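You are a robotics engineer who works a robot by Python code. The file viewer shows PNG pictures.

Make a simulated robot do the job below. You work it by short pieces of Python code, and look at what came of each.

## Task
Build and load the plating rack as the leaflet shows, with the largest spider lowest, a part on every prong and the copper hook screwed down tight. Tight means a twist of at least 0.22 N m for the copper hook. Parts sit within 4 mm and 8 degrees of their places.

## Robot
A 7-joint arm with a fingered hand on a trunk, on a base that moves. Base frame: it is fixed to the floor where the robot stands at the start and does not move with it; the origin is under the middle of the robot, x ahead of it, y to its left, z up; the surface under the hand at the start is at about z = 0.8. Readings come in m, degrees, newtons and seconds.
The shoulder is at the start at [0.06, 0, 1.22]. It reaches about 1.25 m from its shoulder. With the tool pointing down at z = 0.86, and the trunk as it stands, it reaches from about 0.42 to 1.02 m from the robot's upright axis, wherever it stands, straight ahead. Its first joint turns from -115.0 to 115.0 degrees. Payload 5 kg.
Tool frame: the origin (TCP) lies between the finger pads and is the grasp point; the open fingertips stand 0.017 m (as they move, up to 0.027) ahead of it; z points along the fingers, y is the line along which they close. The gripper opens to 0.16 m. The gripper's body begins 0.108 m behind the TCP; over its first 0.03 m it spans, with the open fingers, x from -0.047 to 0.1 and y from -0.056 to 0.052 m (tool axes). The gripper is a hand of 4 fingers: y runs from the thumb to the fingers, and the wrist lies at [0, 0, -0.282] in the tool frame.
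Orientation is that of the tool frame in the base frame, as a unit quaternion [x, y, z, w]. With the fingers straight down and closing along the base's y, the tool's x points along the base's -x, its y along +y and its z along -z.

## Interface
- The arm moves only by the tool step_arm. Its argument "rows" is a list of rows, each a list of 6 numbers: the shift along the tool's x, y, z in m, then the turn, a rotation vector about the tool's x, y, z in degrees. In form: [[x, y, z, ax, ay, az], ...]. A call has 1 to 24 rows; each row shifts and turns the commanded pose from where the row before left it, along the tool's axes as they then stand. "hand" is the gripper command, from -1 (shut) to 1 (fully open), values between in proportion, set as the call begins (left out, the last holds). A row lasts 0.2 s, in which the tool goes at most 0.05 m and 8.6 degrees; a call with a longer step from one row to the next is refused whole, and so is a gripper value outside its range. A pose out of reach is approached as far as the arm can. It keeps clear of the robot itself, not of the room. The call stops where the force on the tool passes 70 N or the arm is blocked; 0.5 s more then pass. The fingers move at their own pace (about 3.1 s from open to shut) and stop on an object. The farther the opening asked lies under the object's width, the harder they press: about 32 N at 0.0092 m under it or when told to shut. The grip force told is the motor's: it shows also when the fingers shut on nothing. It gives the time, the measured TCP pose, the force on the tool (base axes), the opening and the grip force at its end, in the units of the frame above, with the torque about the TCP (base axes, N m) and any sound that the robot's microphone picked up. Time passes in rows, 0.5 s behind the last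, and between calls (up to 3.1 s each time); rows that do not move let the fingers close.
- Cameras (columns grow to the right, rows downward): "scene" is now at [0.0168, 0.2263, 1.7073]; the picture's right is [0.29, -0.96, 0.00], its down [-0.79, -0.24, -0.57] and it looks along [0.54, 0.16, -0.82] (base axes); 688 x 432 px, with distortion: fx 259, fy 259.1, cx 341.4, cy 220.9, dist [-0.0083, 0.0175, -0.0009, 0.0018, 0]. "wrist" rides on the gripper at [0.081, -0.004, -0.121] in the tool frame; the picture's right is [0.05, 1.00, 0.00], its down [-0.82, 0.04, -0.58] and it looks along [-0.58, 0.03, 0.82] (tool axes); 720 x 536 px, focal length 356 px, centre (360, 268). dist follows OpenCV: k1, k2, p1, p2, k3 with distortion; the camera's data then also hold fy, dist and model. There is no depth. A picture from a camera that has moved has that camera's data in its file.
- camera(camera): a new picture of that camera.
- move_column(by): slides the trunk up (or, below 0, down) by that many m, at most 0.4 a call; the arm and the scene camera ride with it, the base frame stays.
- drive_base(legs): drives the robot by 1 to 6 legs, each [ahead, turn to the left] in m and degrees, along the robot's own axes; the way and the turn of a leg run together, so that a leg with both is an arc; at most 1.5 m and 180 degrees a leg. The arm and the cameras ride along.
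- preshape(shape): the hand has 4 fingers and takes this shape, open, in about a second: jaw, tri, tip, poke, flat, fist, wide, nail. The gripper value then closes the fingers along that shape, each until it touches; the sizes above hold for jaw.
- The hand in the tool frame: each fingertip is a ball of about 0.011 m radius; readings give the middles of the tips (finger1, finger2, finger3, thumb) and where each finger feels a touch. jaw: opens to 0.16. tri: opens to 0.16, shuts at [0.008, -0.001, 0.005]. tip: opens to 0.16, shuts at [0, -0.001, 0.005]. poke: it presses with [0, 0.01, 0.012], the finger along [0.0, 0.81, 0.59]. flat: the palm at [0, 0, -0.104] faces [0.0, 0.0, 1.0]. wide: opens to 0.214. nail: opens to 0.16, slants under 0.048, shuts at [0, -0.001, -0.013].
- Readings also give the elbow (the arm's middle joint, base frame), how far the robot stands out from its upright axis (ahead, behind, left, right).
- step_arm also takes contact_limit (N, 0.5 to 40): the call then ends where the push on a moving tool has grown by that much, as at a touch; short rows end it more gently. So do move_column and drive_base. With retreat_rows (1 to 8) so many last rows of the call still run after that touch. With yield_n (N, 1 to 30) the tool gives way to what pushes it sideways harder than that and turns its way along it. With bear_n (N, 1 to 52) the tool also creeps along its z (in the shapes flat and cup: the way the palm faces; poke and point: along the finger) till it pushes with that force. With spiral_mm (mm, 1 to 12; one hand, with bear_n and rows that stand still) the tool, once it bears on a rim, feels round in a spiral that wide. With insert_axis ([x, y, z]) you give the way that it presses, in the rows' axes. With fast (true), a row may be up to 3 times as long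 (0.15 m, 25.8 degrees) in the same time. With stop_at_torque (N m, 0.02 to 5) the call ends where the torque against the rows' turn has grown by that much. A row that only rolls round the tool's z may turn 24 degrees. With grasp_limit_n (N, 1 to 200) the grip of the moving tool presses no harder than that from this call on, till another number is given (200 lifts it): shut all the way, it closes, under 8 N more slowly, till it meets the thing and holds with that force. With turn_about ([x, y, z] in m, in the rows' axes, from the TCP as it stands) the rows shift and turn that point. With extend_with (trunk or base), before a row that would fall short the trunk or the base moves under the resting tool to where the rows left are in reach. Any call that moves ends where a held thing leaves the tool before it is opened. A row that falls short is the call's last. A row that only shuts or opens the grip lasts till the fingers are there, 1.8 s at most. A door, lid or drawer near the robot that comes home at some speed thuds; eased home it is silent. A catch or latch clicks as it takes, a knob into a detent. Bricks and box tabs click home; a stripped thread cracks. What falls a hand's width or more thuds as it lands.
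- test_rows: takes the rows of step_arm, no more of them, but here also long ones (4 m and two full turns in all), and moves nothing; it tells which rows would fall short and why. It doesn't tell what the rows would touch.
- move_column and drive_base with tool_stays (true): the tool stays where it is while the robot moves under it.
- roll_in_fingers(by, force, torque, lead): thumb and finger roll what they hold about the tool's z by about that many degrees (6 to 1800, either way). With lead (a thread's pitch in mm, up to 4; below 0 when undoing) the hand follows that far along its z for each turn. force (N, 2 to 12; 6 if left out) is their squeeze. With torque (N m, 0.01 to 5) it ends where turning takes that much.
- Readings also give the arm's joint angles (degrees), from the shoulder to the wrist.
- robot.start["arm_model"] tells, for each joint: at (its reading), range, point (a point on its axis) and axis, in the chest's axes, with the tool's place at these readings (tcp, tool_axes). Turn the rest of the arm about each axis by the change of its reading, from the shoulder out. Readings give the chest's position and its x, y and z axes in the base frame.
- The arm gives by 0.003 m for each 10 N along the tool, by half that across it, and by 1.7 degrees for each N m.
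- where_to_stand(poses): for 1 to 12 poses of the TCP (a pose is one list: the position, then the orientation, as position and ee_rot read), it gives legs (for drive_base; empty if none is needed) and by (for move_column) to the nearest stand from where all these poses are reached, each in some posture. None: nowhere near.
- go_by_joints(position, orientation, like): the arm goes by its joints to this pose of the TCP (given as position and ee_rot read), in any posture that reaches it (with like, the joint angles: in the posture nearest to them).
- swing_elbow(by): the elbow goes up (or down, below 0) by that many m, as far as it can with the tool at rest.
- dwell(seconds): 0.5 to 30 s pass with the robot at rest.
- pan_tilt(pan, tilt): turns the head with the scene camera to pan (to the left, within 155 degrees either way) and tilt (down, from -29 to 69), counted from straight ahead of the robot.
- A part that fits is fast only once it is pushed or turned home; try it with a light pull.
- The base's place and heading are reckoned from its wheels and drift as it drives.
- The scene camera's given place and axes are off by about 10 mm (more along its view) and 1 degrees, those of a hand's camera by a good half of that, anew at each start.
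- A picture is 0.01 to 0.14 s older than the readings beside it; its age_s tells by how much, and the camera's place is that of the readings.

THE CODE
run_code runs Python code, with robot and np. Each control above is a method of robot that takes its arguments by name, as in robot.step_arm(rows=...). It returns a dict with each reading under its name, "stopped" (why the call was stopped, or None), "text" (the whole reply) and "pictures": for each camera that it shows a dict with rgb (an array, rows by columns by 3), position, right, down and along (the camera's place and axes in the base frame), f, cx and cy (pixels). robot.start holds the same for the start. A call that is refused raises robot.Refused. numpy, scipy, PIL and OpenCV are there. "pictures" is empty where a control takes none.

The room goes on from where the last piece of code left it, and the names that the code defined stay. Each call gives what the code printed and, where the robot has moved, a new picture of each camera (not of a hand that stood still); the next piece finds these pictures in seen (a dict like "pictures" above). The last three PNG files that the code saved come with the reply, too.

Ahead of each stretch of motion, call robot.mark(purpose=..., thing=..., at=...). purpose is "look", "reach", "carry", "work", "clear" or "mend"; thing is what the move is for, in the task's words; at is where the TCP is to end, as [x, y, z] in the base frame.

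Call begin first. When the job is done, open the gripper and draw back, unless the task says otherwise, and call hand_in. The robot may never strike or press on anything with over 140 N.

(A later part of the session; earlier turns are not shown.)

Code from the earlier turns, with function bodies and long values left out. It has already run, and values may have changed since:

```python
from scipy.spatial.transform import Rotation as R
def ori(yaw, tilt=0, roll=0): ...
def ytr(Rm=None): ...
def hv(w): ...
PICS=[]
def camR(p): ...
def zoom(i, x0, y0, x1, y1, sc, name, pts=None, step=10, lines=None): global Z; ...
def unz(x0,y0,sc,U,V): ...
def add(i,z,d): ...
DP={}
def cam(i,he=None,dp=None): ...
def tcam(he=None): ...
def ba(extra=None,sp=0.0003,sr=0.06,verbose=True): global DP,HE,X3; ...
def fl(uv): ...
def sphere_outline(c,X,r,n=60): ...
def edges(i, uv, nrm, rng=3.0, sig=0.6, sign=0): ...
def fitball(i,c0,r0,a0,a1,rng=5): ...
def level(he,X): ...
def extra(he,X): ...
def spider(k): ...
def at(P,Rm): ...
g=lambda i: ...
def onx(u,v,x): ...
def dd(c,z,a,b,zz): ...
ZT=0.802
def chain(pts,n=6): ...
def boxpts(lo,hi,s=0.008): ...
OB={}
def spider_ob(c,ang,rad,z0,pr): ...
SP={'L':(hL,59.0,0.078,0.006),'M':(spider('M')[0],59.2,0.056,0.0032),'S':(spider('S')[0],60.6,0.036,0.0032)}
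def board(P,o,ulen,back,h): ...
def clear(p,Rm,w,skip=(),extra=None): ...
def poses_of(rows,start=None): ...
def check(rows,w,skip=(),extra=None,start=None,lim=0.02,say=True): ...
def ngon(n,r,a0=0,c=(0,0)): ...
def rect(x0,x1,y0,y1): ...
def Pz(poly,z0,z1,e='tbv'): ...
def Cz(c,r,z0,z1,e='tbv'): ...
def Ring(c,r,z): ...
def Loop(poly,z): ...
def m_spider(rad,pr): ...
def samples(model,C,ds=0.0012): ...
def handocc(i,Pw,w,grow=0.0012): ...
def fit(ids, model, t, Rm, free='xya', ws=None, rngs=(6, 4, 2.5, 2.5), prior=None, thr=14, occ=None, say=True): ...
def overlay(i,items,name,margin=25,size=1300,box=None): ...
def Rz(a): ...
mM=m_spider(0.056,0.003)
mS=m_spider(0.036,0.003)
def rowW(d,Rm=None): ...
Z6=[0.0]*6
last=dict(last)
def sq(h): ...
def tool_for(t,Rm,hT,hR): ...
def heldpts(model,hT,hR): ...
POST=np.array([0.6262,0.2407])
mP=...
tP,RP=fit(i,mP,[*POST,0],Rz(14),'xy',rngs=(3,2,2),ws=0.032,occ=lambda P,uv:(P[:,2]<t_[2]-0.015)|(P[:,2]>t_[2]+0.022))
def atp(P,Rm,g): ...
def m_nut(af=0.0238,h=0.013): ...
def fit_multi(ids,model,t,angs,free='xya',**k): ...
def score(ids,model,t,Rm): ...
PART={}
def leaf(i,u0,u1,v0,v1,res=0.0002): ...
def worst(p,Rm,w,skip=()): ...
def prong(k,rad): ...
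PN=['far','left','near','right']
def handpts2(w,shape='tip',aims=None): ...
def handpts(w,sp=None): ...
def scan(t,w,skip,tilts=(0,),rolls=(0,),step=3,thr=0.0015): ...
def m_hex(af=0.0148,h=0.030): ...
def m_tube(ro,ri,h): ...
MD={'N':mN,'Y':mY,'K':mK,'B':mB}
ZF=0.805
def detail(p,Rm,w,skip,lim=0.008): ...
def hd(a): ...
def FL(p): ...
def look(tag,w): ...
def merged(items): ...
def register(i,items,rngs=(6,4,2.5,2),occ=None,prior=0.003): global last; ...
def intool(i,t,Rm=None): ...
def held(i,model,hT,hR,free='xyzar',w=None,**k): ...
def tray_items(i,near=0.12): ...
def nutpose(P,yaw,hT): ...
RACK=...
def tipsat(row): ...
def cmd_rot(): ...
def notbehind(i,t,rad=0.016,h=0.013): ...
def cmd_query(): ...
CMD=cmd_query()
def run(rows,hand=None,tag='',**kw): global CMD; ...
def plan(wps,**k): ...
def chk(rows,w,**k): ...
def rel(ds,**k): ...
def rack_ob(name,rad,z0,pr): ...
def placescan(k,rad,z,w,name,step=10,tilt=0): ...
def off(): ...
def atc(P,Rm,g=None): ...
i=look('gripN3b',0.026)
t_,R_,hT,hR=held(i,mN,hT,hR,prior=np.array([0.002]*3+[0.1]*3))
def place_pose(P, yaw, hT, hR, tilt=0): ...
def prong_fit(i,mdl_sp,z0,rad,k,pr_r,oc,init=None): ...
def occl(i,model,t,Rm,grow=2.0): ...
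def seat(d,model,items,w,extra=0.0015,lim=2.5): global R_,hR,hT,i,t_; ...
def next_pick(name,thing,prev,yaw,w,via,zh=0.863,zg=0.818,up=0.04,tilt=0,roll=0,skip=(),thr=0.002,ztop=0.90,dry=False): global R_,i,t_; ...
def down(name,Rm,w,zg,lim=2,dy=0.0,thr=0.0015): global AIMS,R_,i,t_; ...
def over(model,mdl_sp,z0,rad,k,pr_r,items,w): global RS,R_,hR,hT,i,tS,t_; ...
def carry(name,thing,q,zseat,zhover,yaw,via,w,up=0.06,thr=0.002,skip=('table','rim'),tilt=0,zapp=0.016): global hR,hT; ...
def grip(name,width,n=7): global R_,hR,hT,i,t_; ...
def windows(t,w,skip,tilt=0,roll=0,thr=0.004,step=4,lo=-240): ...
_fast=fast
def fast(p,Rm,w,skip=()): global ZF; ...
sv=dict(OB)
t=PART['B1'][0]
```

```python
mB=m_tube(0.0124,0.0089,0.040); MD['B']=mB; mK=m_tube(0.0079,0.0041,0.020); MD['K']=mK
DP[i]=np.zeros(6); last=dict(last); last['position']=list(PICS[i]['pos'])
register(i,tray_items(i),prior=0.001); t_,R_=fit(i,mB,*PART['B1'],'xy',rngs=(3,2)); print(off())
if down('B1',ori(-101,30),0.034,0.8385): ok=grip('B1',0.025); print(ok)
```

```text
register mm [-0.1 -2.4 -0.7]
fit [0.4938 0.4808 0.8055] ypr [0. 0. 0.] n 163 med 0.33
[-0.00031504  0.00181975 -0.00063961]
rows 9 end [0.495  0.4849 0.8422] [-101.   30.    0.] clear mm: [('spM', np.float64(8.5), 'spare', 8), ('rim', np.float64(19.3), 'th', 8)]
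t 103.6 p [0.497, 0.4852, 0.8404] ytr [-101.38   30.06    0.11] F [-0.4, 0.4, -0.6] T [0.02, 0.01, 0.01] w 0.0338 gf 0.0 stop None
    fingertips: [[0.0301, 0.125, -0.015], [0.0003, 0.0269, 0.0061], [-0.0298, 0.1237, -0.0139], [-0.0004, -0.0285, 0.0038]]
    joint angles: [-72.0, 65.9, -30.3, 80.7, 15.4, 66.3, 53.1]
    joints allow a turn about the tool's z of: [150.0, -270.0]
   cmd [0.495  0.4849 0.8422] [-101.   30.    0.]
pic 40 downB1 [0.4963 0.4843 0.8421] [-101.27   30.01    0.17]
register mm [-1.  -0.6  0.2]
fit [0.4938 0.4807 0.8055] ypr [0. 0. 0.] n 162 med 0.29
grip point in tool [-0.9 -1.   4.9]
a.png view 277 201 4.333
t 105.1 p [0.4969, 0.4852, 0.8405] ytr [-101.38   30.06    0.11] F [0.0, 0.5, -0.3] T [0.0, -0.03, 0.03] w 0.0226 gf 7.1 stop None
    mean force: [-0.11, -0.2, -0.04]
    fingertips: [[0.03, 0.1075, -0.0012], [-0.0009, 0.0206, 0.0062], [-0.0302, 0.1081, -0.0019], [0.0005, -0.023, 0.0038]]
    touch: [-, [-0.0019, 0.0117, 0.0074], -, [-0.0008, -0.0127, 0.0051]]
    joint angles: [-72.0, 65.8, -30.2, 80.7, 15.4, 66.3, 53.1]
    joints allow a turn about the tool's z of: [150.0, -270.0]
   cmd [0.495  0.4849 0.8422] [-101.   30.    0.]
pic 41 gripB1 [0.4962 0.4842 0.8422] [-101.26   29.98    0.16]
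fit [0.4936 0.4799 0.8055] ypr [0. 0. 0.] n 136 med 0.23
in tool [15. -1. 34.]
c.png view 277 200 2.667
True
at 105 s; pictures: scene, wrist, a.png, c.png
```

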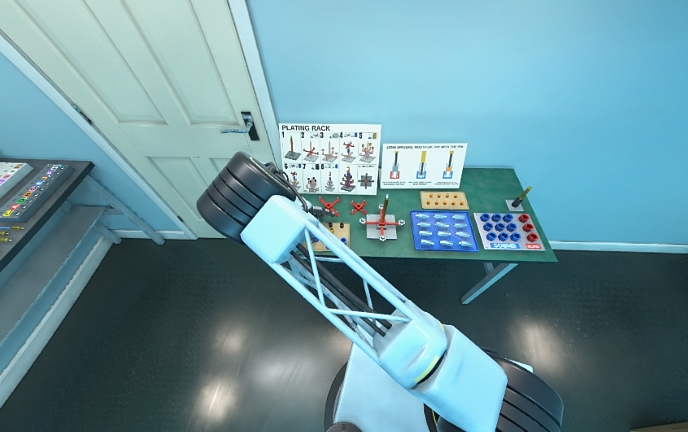

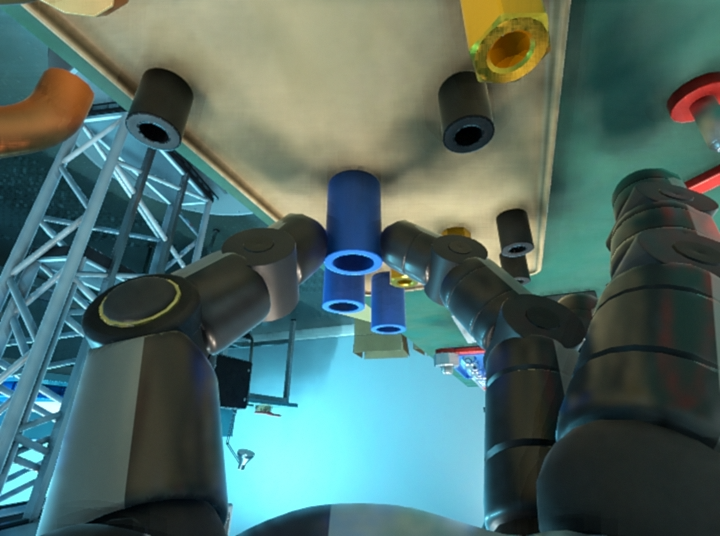

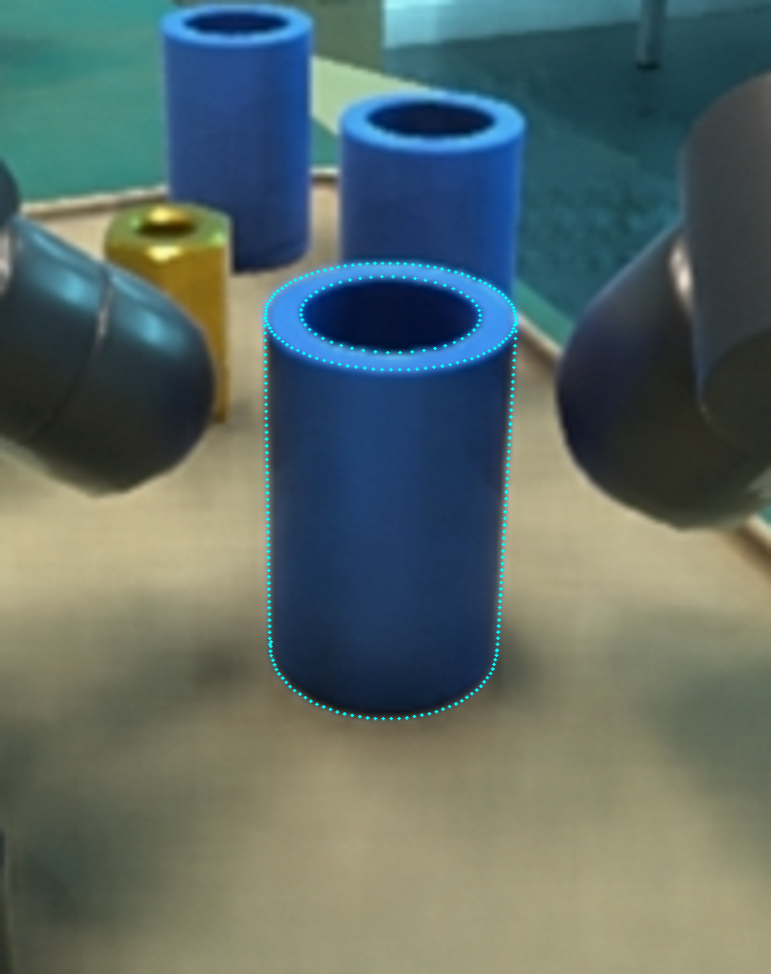

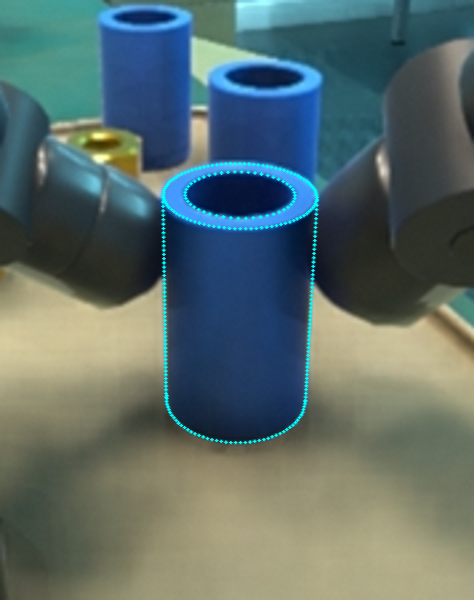

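```python
def over_post(model,w,fr='xyzr'):
    global hT,hR,t_,R_,i,tP
    i=look('overPost',w); pri=np.array([0.002,0.002,0.002,0.05,0.05,0.2])
    t_,R_,hT,hR=held(i,model,hT,hR,fr,prior=pri,say=False); oc=occl(i,model,t_,R_)
    ztop=STACK[0]; okp=lambda P,uv:oc(P,uv)&((P[:,2]>ztop+0.005)|(np.linalg.norm(P[:,:2]-POST,axis=1)>0.05))
    register(i,[RACK[1]],occ=okp)
    t_,R_,hT,hR=held(i,model,hT,hR,fr,prior=pri)
    tP,_=fit(i,mP[2:],[*POST,0],Rz(14),'xy',rngs=(3,2,2),occ=okp,prior=np.array([0.0007]*6))
    print('to post mm',np.round((tP-t_)[:2]*1e3,1),'bottom z',round(t_[2],4))
    overlay(i,[(model,t_,R_),(mP[2:],tP,Rz(14))],'a.png',margin=40)
    return tP-t_
mP=[Pz(sq(0.0595),0.802,0.812,'t'),Pz(sq(0.0185),0.812,0.830),Pz(sq(0.0058),0.830,0.989,'v'),Cz((0,0),0.0039,0.9965,1.011,'v'),Cz((0,0),0.003,1.011,1.013,'t')]
STACK=[0.846]
if carry('B1','blue spacer',POST,0.846,1.021,-31,[([0.56,0.37,1.07],-60)],0.025,up=0.07):
    d=over_post(mB,0.025)
```

```text
rows 16 end [0.6233 0.2436 1.058 ] [-31.  30.  -0.] clear mm: [('spM', np.float64(9.9), 'spare', 0), ('post', np.float64(10.6), 'held', 15), ('K2', np.float64(17.4), 'spare', 0)]
at seat [('post', np.float64(5.8), 'th')]
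t 108.8 p [0.6235, 0.2451, 1.0581] ytr [-30.98  29.95   0.  ] F [-1.1, 0.2, -0.1] T [-0.04, 0.0, 0.01] w 0.0226 gf 6.9 stop None
    fingertips: [[0.0305, 0.0946, 0.004], [-0.0009, 0.0206, 0.0062], [-0.0305, 0.0944, 0.0037], [0.0004, -0.0227, 0.0026]]
    touch: [-, [-0.0019, 0.0118, 0.0075], -, [-0.001, -0.0136, 0.004]]
    joint angles: [-65.9, 29.2, -36.6, 120.7, -25.0, 24.4, -2.3]
    joints allow a turn about the tool's z of: [250.0, -200.0]
   cmd [0.6233 0.2436 1.058 ] [-31.  30.  -0.]
pic 42 overPost [0.6231 0.2455 1.0578] [-30.94  29.8   -0.1 ]
in tool [14.7 -1.2 34.2] change mm [-0.3 -0.2  0.2] deg [ 0.9 -0.2 -0.5]
register mm [ 0.8 -0.8 -0.4]
fit [0.627  0.2415 1.0204] ypr [70.   1.1  0.2] n 135 med 0.16
in tool [14.6 -1.2 34.2] change mm [-0.  -0.   0.1] deg [ 0.1  0.  -0. ]
fit [0.6261 0.2407 0.    ] ypr [14.  0.  0.] n 235 med 0.08
to post mm [-0.8 -0.7] bottom z 1.0204
a.png view 296 220 3.085
at 109 s; pictures: scene, wrist, a.png
```

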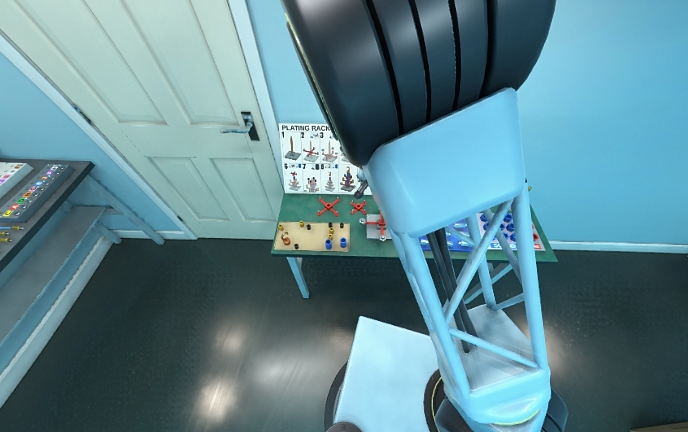

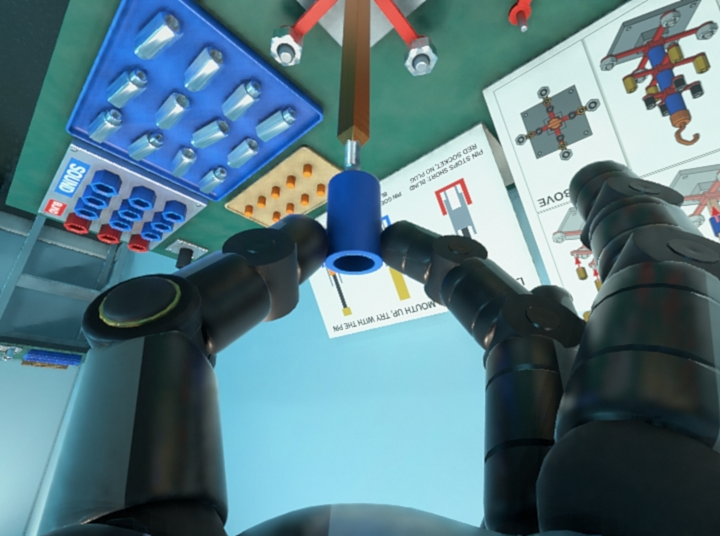

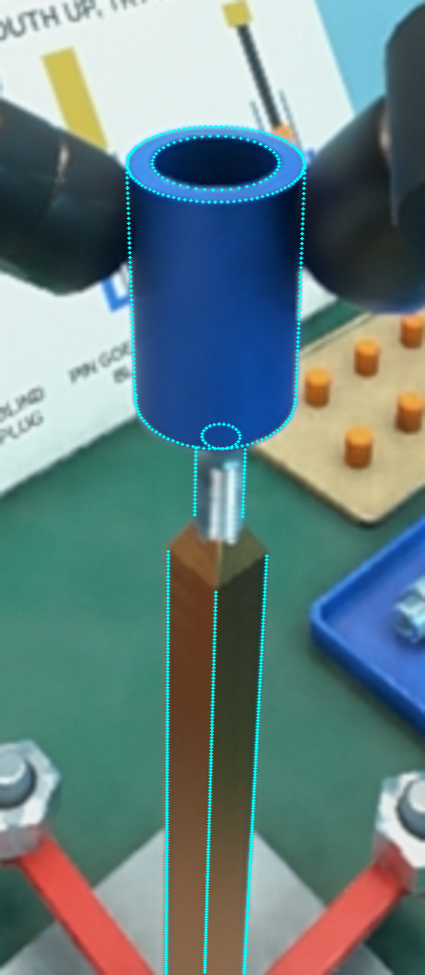

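```python
robot.mark(purpose='carry',thing='blue spacer',at=FL(CMD[0]+[0,0,-0.174]))
SL2=dict(v0=0.005,acc=0.002,v=0.005,vend=0.005,blend=0.001)
r=run(rel([[d[0],d[1],-0.004],[d[0],d[1],-0.085]],**SL2),contact_limit=4,tag='slideB')
def on_post(model,w,h,fr='xyzr'):
    global hT,hR,t_,R_,i,tP
    i=look('onPost',w); pri=np.array([0.002,0.002,0.002,0.05,0.05,0.2])
    t_,R_,hT,hR=held(i,model,hT,hR,fr,prior=pri,say=False,occ=lambda P,uv:np.linalg.norm(P[:,:2]-POST,axis=1)>0.0105); oc=occl(i,model,t_,R_)
    okp=lambda P,uv:(oc(P,uv)|(P[:,2]>t_[2]+h+0.008))&((P[:,2]>STACK[0]+0.005)|(np.linalg.norm(P[:,:2]-POST,axis=1)>0.05))
    register(i,[RACK[1]],occ=okp)
    t_,R_,hT,hR=held(i,model,hT,hR,fr,prior=pri,occ=lambda P,uv:np.linalg.norm(P[:,:2]-POST,axis=1)>0.0105)
    print('off post mm',np.round((t_[:2]-POST)*1e3,1),'bottom z',round(t_[2],4))
    overlay(i,[(model,t_,R_)],'a.png',margin=70)
on_post(mB,0.025,0.04)
```

```text
t 112.9 p [0.6221, 0.2441, 0.9733] ytr [-31.08  29.73  -0.04] F [0.7, 0.2, -0.8] T [-0.02, -0.01, 0.03] w 0.0225 gf 7.1 stop None
    fingertips: [[0.0305, 0.0946, 0.004], [-0.0009, 0.0206, 0.0062], [-0.0305, 0.0944, 0.0037], [0.0004, -0.0227, 0.0026]]
    touch: [-, [-0.0016, 0.0125, 0.0069], -, [-0.0006, -0.0133, 0.0053]]
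    joint angles: [-65.0, 38.6, -35.9, 121.8, -24.1, 15.1, 1.6]
    joints allow a turn about the tool's z of: [250.0, -210.0]
   cmd [0.6224 0.2429 0.973 ] [-31.  30.  -0.]
pic 43 onPost [0.6228 0.2421 0.9743] [-31.06  29.84  -0.05]
in tool [14.7 -1.4 34.2] change mm [ 0.  -0.3 -0. ] deg [ 0.2 -0.2 -0.1]
register mm [ 0.4  0.7 -1.2]
fit [0.6262 0.2392 0.9361] ypr [69.9  1.4 -0. ] n 106 med 0.31
in tool [14.6 -1.4 34.3] change mm [-0.1 -0.   0.1] deg [-0. -0.  0.]
off post mm [ 0.  -1.5] bottom z 0.9361
a.png view 266 190 3.996
at 113 s; pictures: scene, wrist, a.png
```

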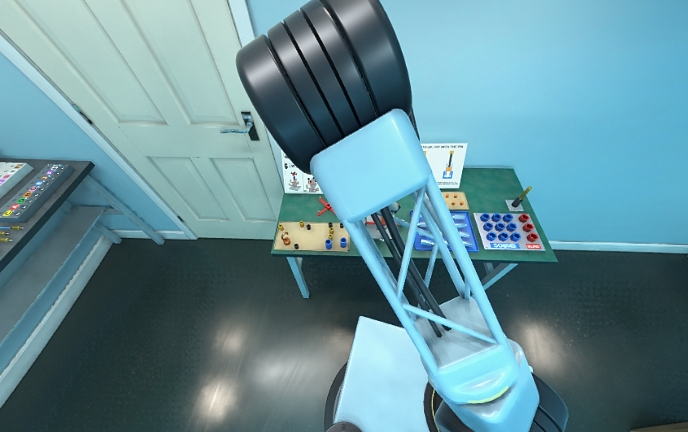

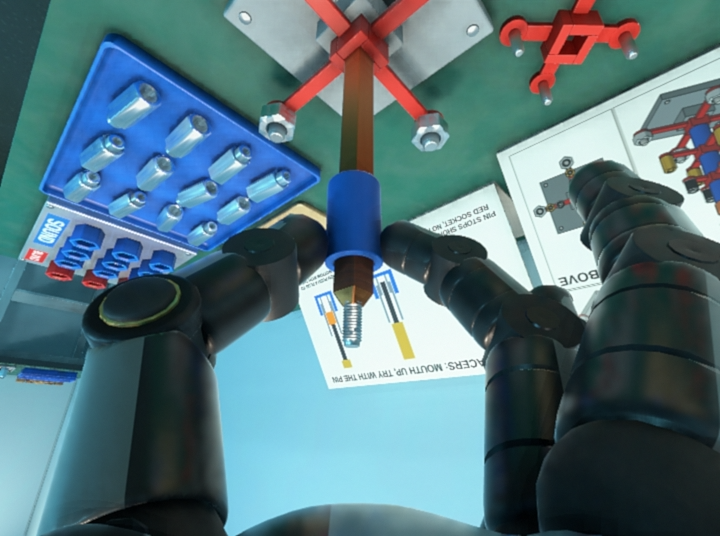

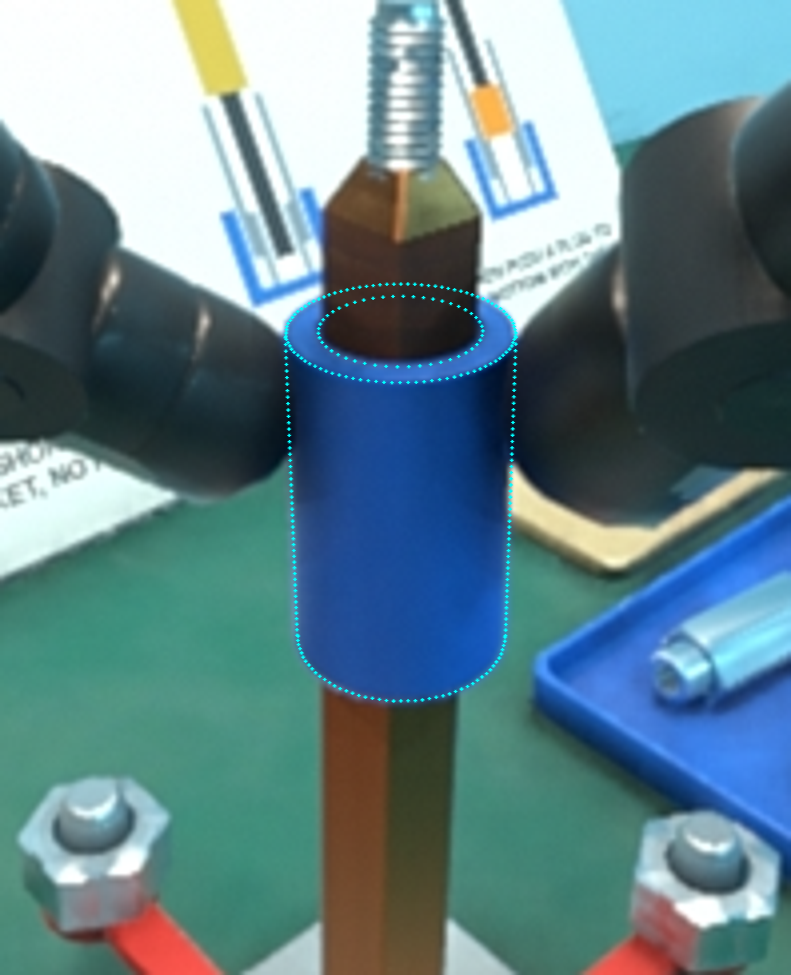

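```python
r=run(rel([[0.0003,0.0006,-0.01],[0.0005,0.0008,0.846-t_[2]-0.0015]],**dict(SL2,vend=0.002)),contact_limit=4,tag='seatB')
on_post(mB,0.025,0.04)
```

```text
t 117.3 p [0.6211, 0.2448, 0.8819] ytr [-31.08  29.73  -0.04] F [-0.2, -1.4, 2.9] T [-0.01, -0.04, -0.01] w 0.0226 gf 7.1 stop None
    fingertips: [[0.0305, 0.0946, 0.004], [-0.0009, 0.0206, 0.0062], [-0.0305, 0.0944, 0.0037], [0.0004, -0.0227, 0.0026]]
    touch: [-, [-0.0021, 0.0117, 0.0069], -, [-0.0024, -0.0123, 0.0043]]
    joint angles: [-64.7, 49.8, -35.0, 120.5, -22.0, 6.7, 5.3]
    joints allow a turn about the tool's z of: [260.0, -230.0]
   cmd [0.6229 0.2437 0.8814] [-31.  30.  -0.]
pic 44 onPost [0.6235 0.2449 0.8831] [-31.04  29.8   -0.06]
in tool [14.7 -0.9 33.3] change mm [ 0.2  0.6 -1. ] deg [-1.1  0.5  0.6]
register mm [-0.  -0.7 -1.3]
fit [0.6262 0.2415 0.8456] ypr [69.9  0.1  0.3] n 103 med 0.35
in tool [14.7 -0.9 33.3] change mm [ 0.  0. -0.] deg [ 0.  0. -0.]
off post mm [0.  0.8] bottom z 0.8456
a.png view 267 189 3.98
at 117 s; pictures: scene, wrist, a.png
```

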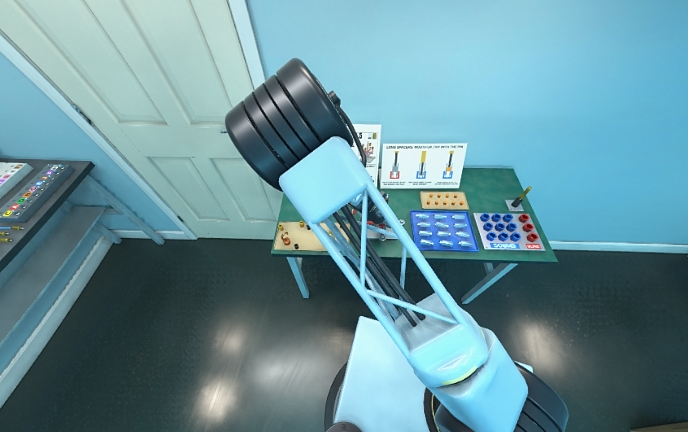

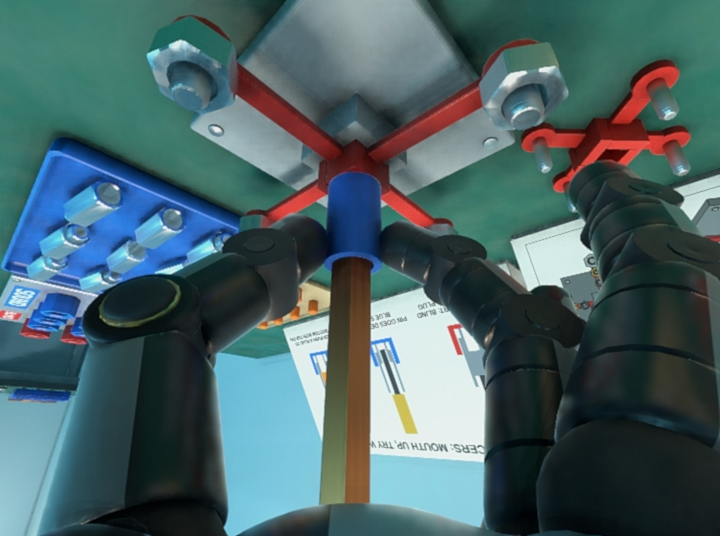

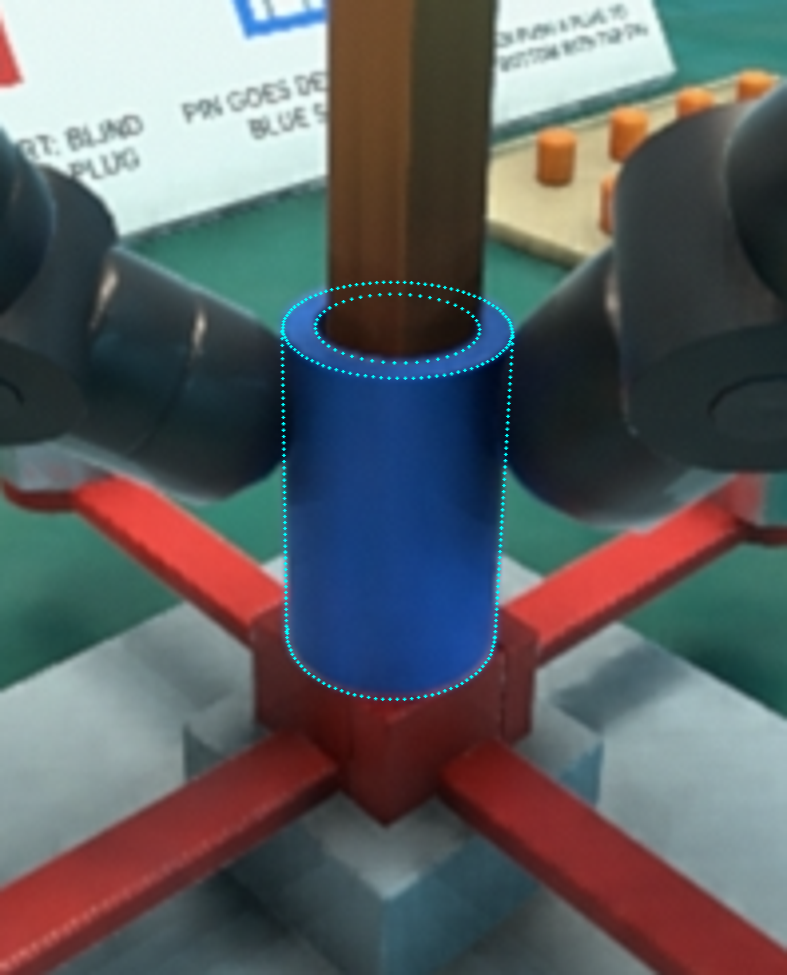

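```python
OB['blue1']=[(*POST,0.0126,0.846,0.886)]; STACK=[0.886]
SPID={'M':fit([3,5,8,9],mM,np.r_[SP['M'][0][:2],ZT],Rz(59.2),'xyza'),'S':fit([3,20,37,38],mS,np.r_[SP['S'][0][:2],ZT],Rz(60.6),'xyza')}
tM,RM=SPID['M']; aM=RM.as_euler('ZYX',degrees=True)[0]; Rm=ori(aM-45,20); print(ytr(Rm))
p0,R0=CMD
wps=[(p0+hd(149)*0.06+[0,0,0.025],R0),(np.array([0.60,0.40,0.915]),ori(0,24)),at([tM[0],tM[1],0.89],Rm),at([tM[0],tM[1],0.85],Rm)]
rows=plan(wps,v0=0.006,acc=0.01,v=0.04,vend=0.005,blend=[0.025,0.06,0.025])
m=chk(rows,0.044); print(detail(*at([tM[0],tM[1],0.8155],Rm),0.044,('spM',),0.02))
if m>0.004:
    robot.mark(purpose='clear',thing='blue spacer',at=FL(wps[0][0]))
    r=run([Z6],hand=hv(0.044),tag='open')
    robot.mark(purpose='reach',thing='middle spider',at=FL(at([tM[0],tM[1],0.8155],Rm)[0]))
    r=run(rows,tag='overM'); i=look('overM',0.044)
    register(i,[(mM,tM,RM)]); t_,R_=fit(i,mM,tM,RM,'xyza'); overlay(i,[(mM,t_,R_)],'a.png'); print(off())
```

```text
fit [0.6688 0.4827 0.8007] ypr [59.1  0.   0. ] n 2076 med 0.53
fit [0.699  0.3549 0.8007] ypr [60.8  0.   0. ] n 2301 med 0.53
[14.15 20.    0.  ]
rows 13 end [0.6669 0.4832 0.8547] [14.15 20.   -0.  ] clear mm: [('post', np.float64(7.6), 'body', 0), ('blue1', np.float64(8.5), 'th', 0)]
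[('table', np.float64(-11.3), 'spare')]
t 118.9 p [0.6222, 0.2449, 0.882] ytr [-31.08  29.73  -0.04] F [-0.2, 0.1, 0.7] T [-0.02, 0.06, -0.03] w 0.045 gf 0.1 stop None
    mean force: [-0.22, -0.36, 0.86]
    fingertips: [[0.03, 0.1228, -0.0144], [-0.0004, 0.0318, 0.0063], [-0.0297, 0.1236, -0.0141], [-0.0006, -0.0347, 0.0039]]
    joint angles: [-64.7, 49.8, -34.9, 120.5, -22.0, 6.7, 5.3]
    joints allow a turn about the tool's z of: [260.0, -230.0]
   cmd [0.6229 0.2437 0.8814] [-31.  30.  -0.]
t 122.0 p [0.6665, 0.4842, 0.8526] ytr [14.09 19.85  0.1 ] F [-0.3, 0.0, -0.1] T [0.01, -0.06, 0.0] w 0.045 gf 0.0 stop None
    fingertips: [[0.0305, 0.1236, -0.0148], [-0.0004, 0.0318, 0.0063], [-0.03, 0.1236, -0.0128], [-0.0006, -0.0347, 0.0039]]
    joint angles: [-42.2, 51.9, -0.5, 97.8, -35.2, 15.1, -29.2]
    joints allow a turn about the tool's z of: [290.0, -170.0]
   cmd [0.6669 0.4832 0.8547] [14.15 20.   -0.  ]
pic 45 overM [0.6649 0.4843 0.8535] [ 1.406e+01  1.994e+01 -1.000e-02]
register mm [1.9 0.1 0.1]
fit [0.6688 0.4826 0.8008] ypr [59.  0.  0.] n 499 med 0.28
a.png view 223 249 4.167
[ 0.00016902 -0.00120425  0.00108474]
at 122 s; pictures: scene, wrist, a.png
```

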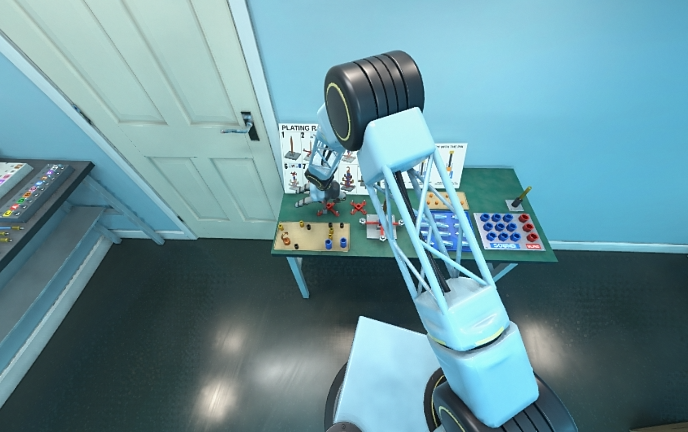

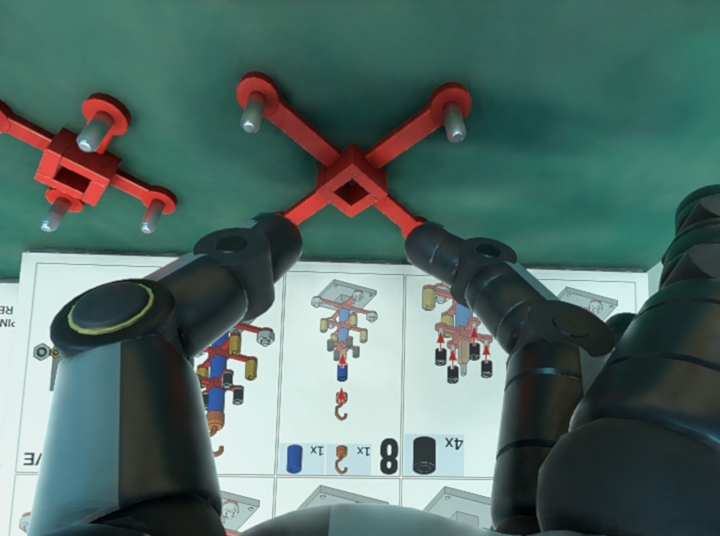

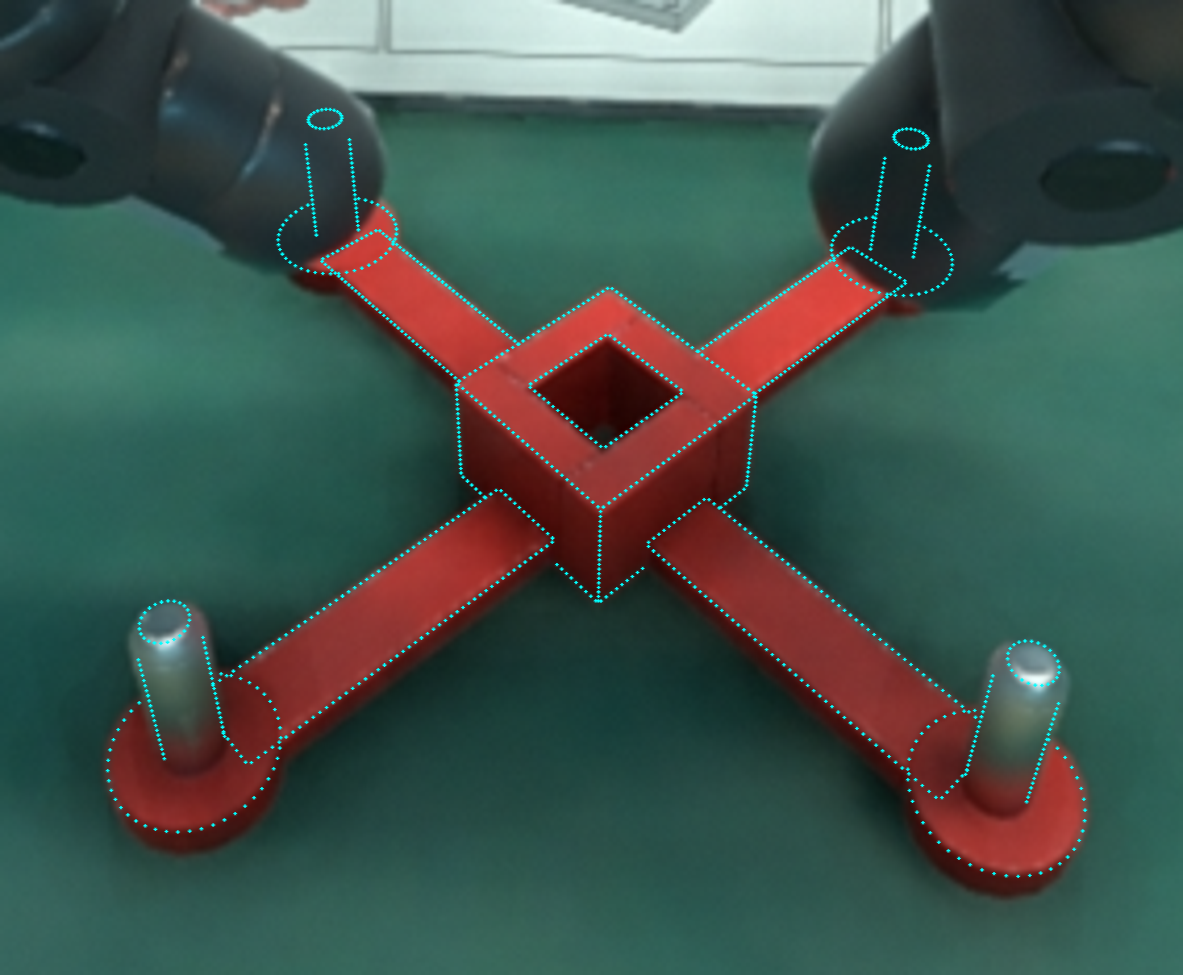

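```python
mM=m_spider(0.056,0.0033); mS=m_spider(0.036,0.0033)
def pick_spider(model,t,Rs,Rm,name,zg=0.0132):
    global i,t_,R_,hT,hR
    P=t+[0,0,zg]
    rows=plan([atc(P+[0,0,0.02],Rm),atc(P,Rm)],v0=0.005,acc=0.002,v=0.005,vend=0.002,blend=0.003)
    r=run(rows,contact_limit=2,tag='down'); i=look('down',0.044); register(i,[(model,t,Rs)])
    g=intool(i,t+[0,0,0.014])[0]; print('hub 14 mm up in tool',np.round(g*1e3,1))
    if abs(g[0])>0.0013 or abs(g[1]+0.001)>0.002 or g[2]>0.007: print('NOT GRIPPED'); return False
    hT,hR=intool(i,t,Rs)
    robot.mark(purpose='carry',thing=name,at=FL([*POST,STACK[0]+0.02]))
    r=run([Z6]*4+rel([[0,0,0.02]],v0=0.003,acc=0.004,v=0.01,vend=0.008),hand=hv(0.024),grasp_limit_n=7,tag='grip')
    i=look('lift',0.033); t_,R_,hT,hR=held(i,model,hT,hR); overlay(i,[(model,t_,R_)],'a.png'); return True
pick_spider(mM,t_,R_,ori(14,20),'middle spider')
```

```text
t 124.3 p [0.6666, 0.4837, 0.8206] ytr [14.09 19.85  0.1 ] F [0.1, 0.8, 0.5] T [0.0, -0.01, -0.06] w 0.0447 gf 0.1 stop stopped in row 8: the force on the tool changed by as much as was asked; the commanded pose now lies on the row's line, as far along as the tool got
    fingertips: [[0.0305, 0.1236, -0.0148], [-0.0004, 0.0318, 0.0063], [-0.03, 0.1236, -0.0128], [0.0009, -0.0341, 0.0042]]
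    touch: [-, -, -, [0.0082, -0.037, 0.0178]]
    joint angles: [-43.5, 55.1, -2.3, 96.8, -35.5, 12.7, -27.9]
    joints allow a turn about the tool's z of: [290.0, -170.0]
    stopped in row 8: the force on the tool changed by as much as was asked; the commanded pose now lies on the row's line, as far along as the tool got
   cmd [0.6664 0.4826 0.8204] [13.96 19.98  0.02]
pic 46 down [0.6656 0.484  0.82  ] [14.14 19.91  0.16]
register mm [ 1.6 -0.3  0.2]
hub 14 mm up in tool [ 0.7 -1.5  5.5]
t 126.8 p [0.6685, 0.4819, 0.8391] ytr [14.08 19.88  0.22] F [-0.5, 0.4, -0.5] T [-0.02, 0.01, 0.01] w 0.0326 gf 6.9 stop None
    fingertips: [[0.0295, 0.1052, -0.0012], [0.0004, 0.0267, 0.0059], [-0.0303, 0.105, -0.0012], [0.0003, -0.029, 0.0037]]
    touch: [-, [-0.0001, 0.018, 0.0062], -, [-0.0011, -0.0182, 0.005]]
    joint angles: [-42.7, 53.2, -1.3, 97.5, -35.4, 13.9, -28.7]
    joints allow a turn about the tool's z of: [290.0, -170.0]
   cmd [0.6664 0.4826 0.8404] [13.96 19.98  0.02]
pic 47 lift [0.6654 0.4826 0.8394] [14.14 19.96  0.13]
fit [0.6666 0.4819 0.8194] ypr [59.2 -0.3  0.3] n 399 med 0.27
in tool [ 6.  -1.  19.1] change mm [0.5 0.5 0.4] deg [-0.5  0.  -0. ]
a.png view 202 198 4.037
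at 127 s; pictures: scene, wrist, a.png
```

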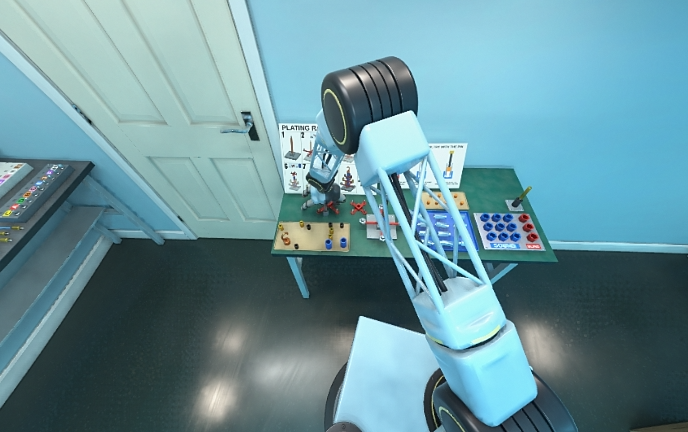

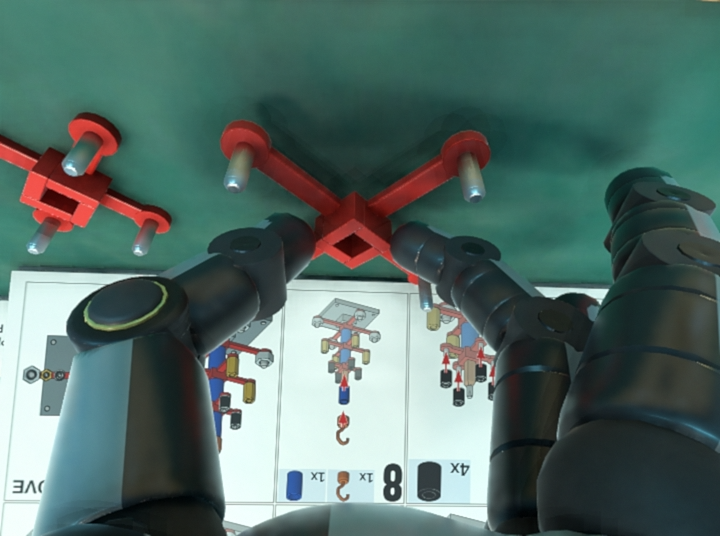

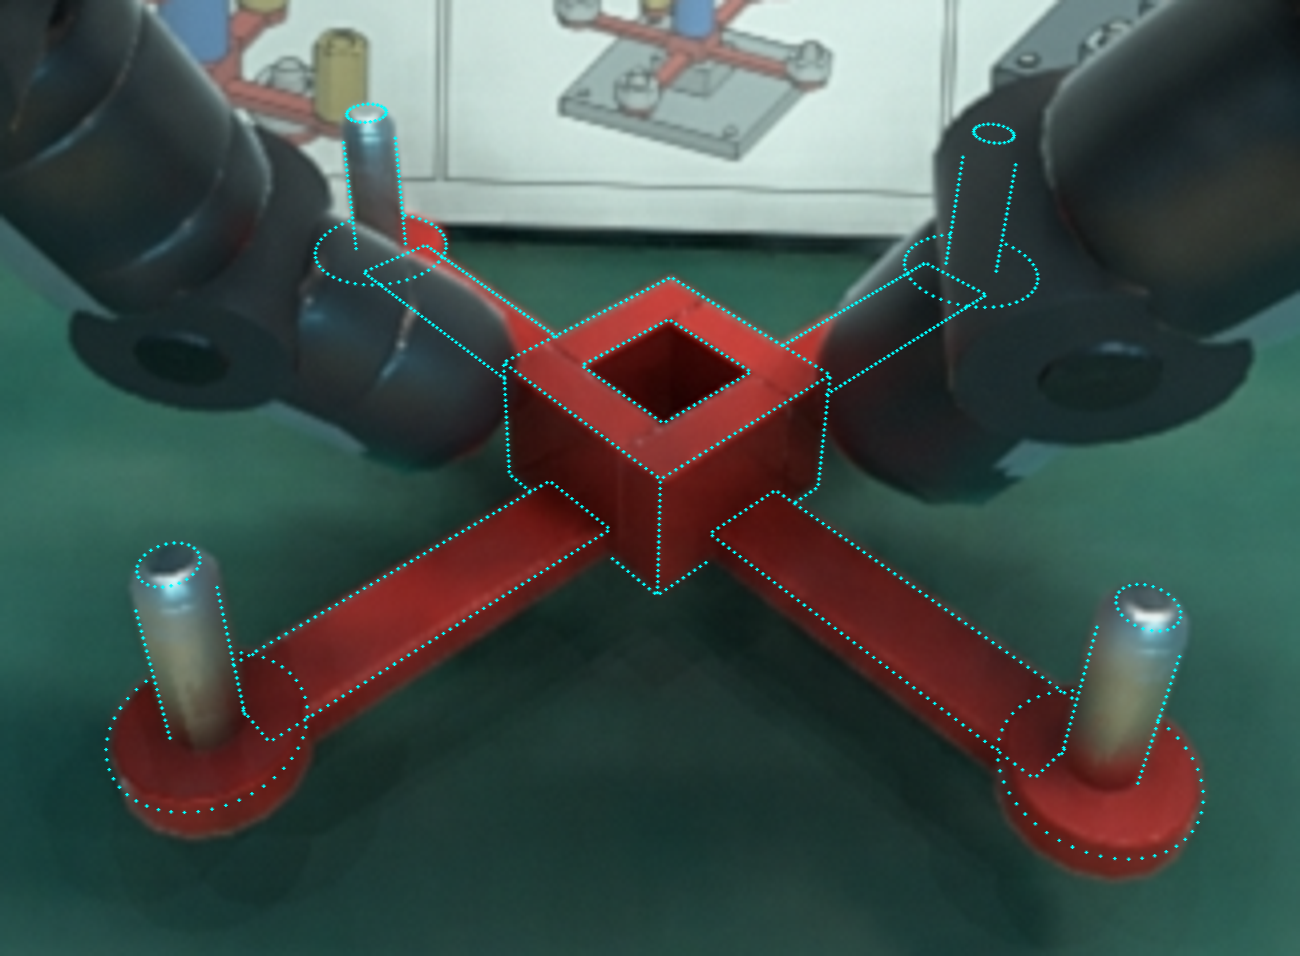

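```python
def m_spider(rad,pr,pad):
    h=0.01235; m=[Pz(rect(-h,h,-h,h),0,0.016),Loop(rect(-.0064,.0064,-.0064,.0064),0.016)]
    for k in range(4):
        M=R.from_euler('z',90*k,degrees=True).as_matrix()[:2,:2]; c=M@[rad,0]
        m+=[Pz(rect(h,rad-pad*0.85,-0.005,0.005)@M.T,0,0.004,'t'),Cz(c,pad,0,0.004,'t'),Cz(c,pr,0.004,0.021,'v'),Cz(c,pr-0.0013,0.021,0.0242,'t')]
    return m
mM=m_spider(0.056,0.0032,0.0082); mS=m_spider(0.036,0.0032,0.0082)
t_,R_,hT,hR=held(i,mM,hT,hR)
OB.pop('spM'); p0,R0=CMD
wps=[(p0+[0,0,0.05],R0),tool_for([0.645,0.37,1.04],Rz(30),hT,hR),tool_for([*POST,1.036],Rz(14),hT,hR),tool_for([*POST,1.021],Rz(14),hT,hR)]
rows=plan(wps,v0=0.008,acc=0.009,v=0.036,vend=0.004,blend=[0.04,0.06,0.014])
m=chk(rows,0.033,skip=('table',),extra=heldpts(mM,hT,hR))
if m>0.005:
    r=run(rows,tag='carryM'); d=over_post(mM,0.033,'xyzar')
```

```text
fit [0.6661 0.4818 0.8196] ypr [59.2  0.   0.8] n 419 med 0.33
in tool [ 6.3 -1.1 18.7] change mm [ 0.4 -0.  -0.4] deg [-0.1  0.7  0. ]
rows 15 end [0.6263 0.2421 1.0407] [-30.82  20.58  -0.47] clear mm: [('post', np.float64(11.3), 'held', 14)]
t 130.3 p [0.6256, 0.2429, 1.0419] ytr [-30.78  20.32  -0.5 ] F [0.6, 0.1, -1.6] T [-0.03, -0.02, 0.01] w 0.032 gf 7.2 stop None
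    fingertips: [[0.0297, 0.0953, 0.005], [0.0004, 0.0267, 0.0059], [-0.0293, 0.0953, 0.0041], [0.0001, -0.0283, 0.0038]]
    touch: [-, [-0.001, 0.0171, 0.006], -, [-0.001, -0.0179, 0.0055]]
    joint angles: [-41.6, 26.5, -12.3, 117.6, -26.0, 29.6, -6.2]
    joints allow a turn about the tool's z of: [260.0, -190.0]
   cmd [0.6263 0.2421 1.0407] [-30.82  20.58  -0.47]
pic 48 overPost [0.6265 0.2421 1.0402] [-30.75  20.3   -0.56]
in tool [ 5.8 -0.7 19.7] change mm [-0.5  0.3  1. ] deg [-0.4  0.3 -0.4]
register mm [ 0.1 -0.3 -1.2]
fit [0.6272 0.2403 1.0185] ypr [14.6  0.5  0.5] n 438 med 0.44
in tool [ 5.9 -0.7 19.8] change mm [ 0. -0.  0.] deg [ 0.1  0.1 -0. ]
fit [0.6263 0.2405 0.    ] ypr [14.  0.  0.] n 108 med 0.1
to post mm [-0.9  0.1] bottom z 1.0185
a.png view 189 186 2.786
at 130 s; pictures: scene, wrist, a.png
```

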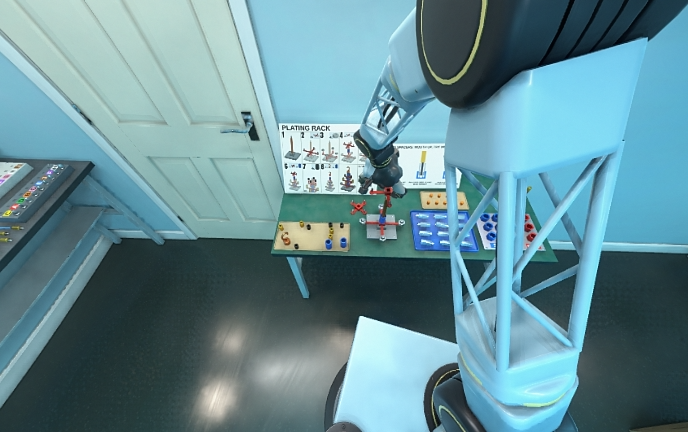

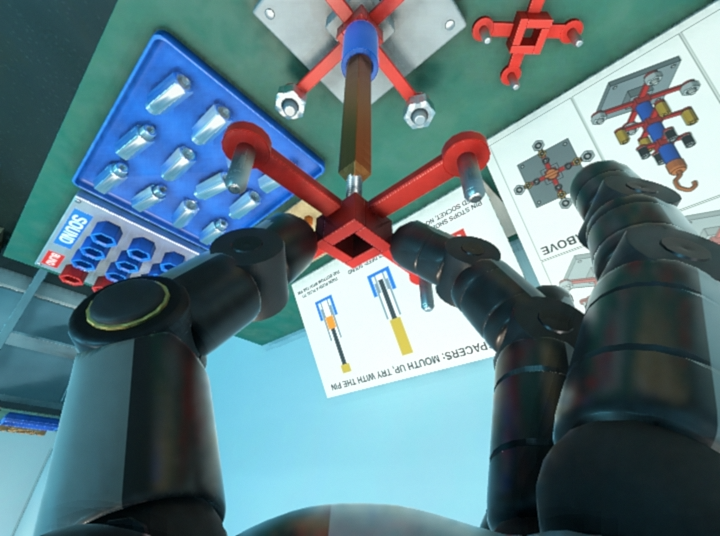

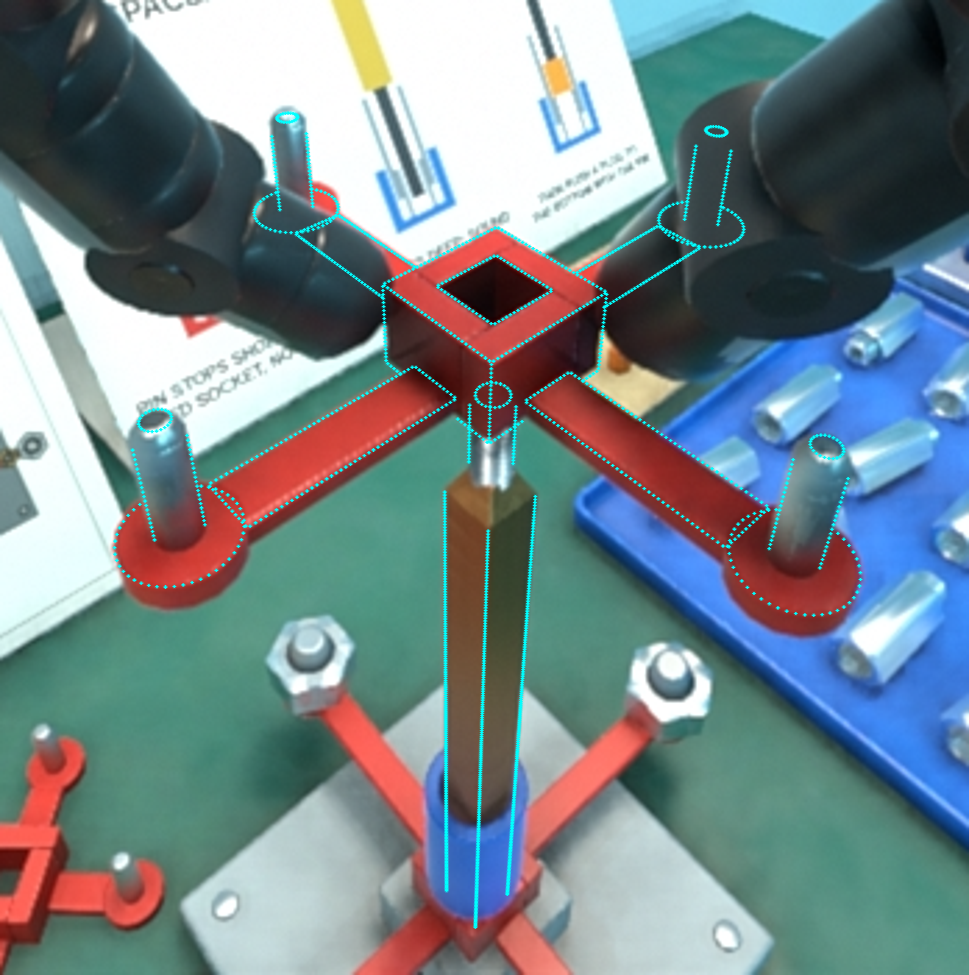

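```python
r=run(rel([[-0.0006,0.0001,-0.004],[-0.0006,0.0001,-0.065]],**SL2),contact_limit=4,tag='slideM')
on_post(mM,0.033,0.016,'xyzar')
```

```text
t 133.7 p [0.6264, 0.2435, 0.9776] ytr [-30.66  20.22  -0.56] F [-1.2, 2.2, -0.2] T [-0.04, -0.01, 0.0] w 0.032 gf 7.1 stop None
    fingertips: [[0.0297, 0.0953, 0.005], [0.0004, 0.0267, 0.0059], [-0.0293, 0.0953, 0.0041], [0.0001, -0.0283, 0.0038]]
    touch: [-, [-0.0002, 0.0171, 0.0059], -, [-0.0005, -0.0181, 0.0052]]
    joint angles: [-43.0, 32.7, -14.2, 118.6, -27.9, 22.8, -2.3]
    joints allow a turn about the tool's z of: [260.0, -200.0]
   cmd [0.6257 0.2422 0.9757] [-30.82  20.58  -0.47]
pic 49 onPost [0.6266 0.2418 0.9774] [-30.79  20.35  -0.5 ]
in tool [ 6.6 -0.7 19.2] change mm [ 0.8  0.  -0.5] deg [0.3 1.5 0.4]
register mm [-0.7 -0.7 -1.4]
fit [0.6258 0.2401 0.9556] ypr [14.1  1.7  1.5] n 361 med 0.45
in tool [ 6.7 -0.7 19.3] change mm [ 0.1 -0.   0. ] deg [0.1 0.1 0. ]
off post mm [-0.4 -0.6] bottom z 0.9556
a.png view 157 158 3.066
at 134 s; pictures: scene, wrist, a.png
```

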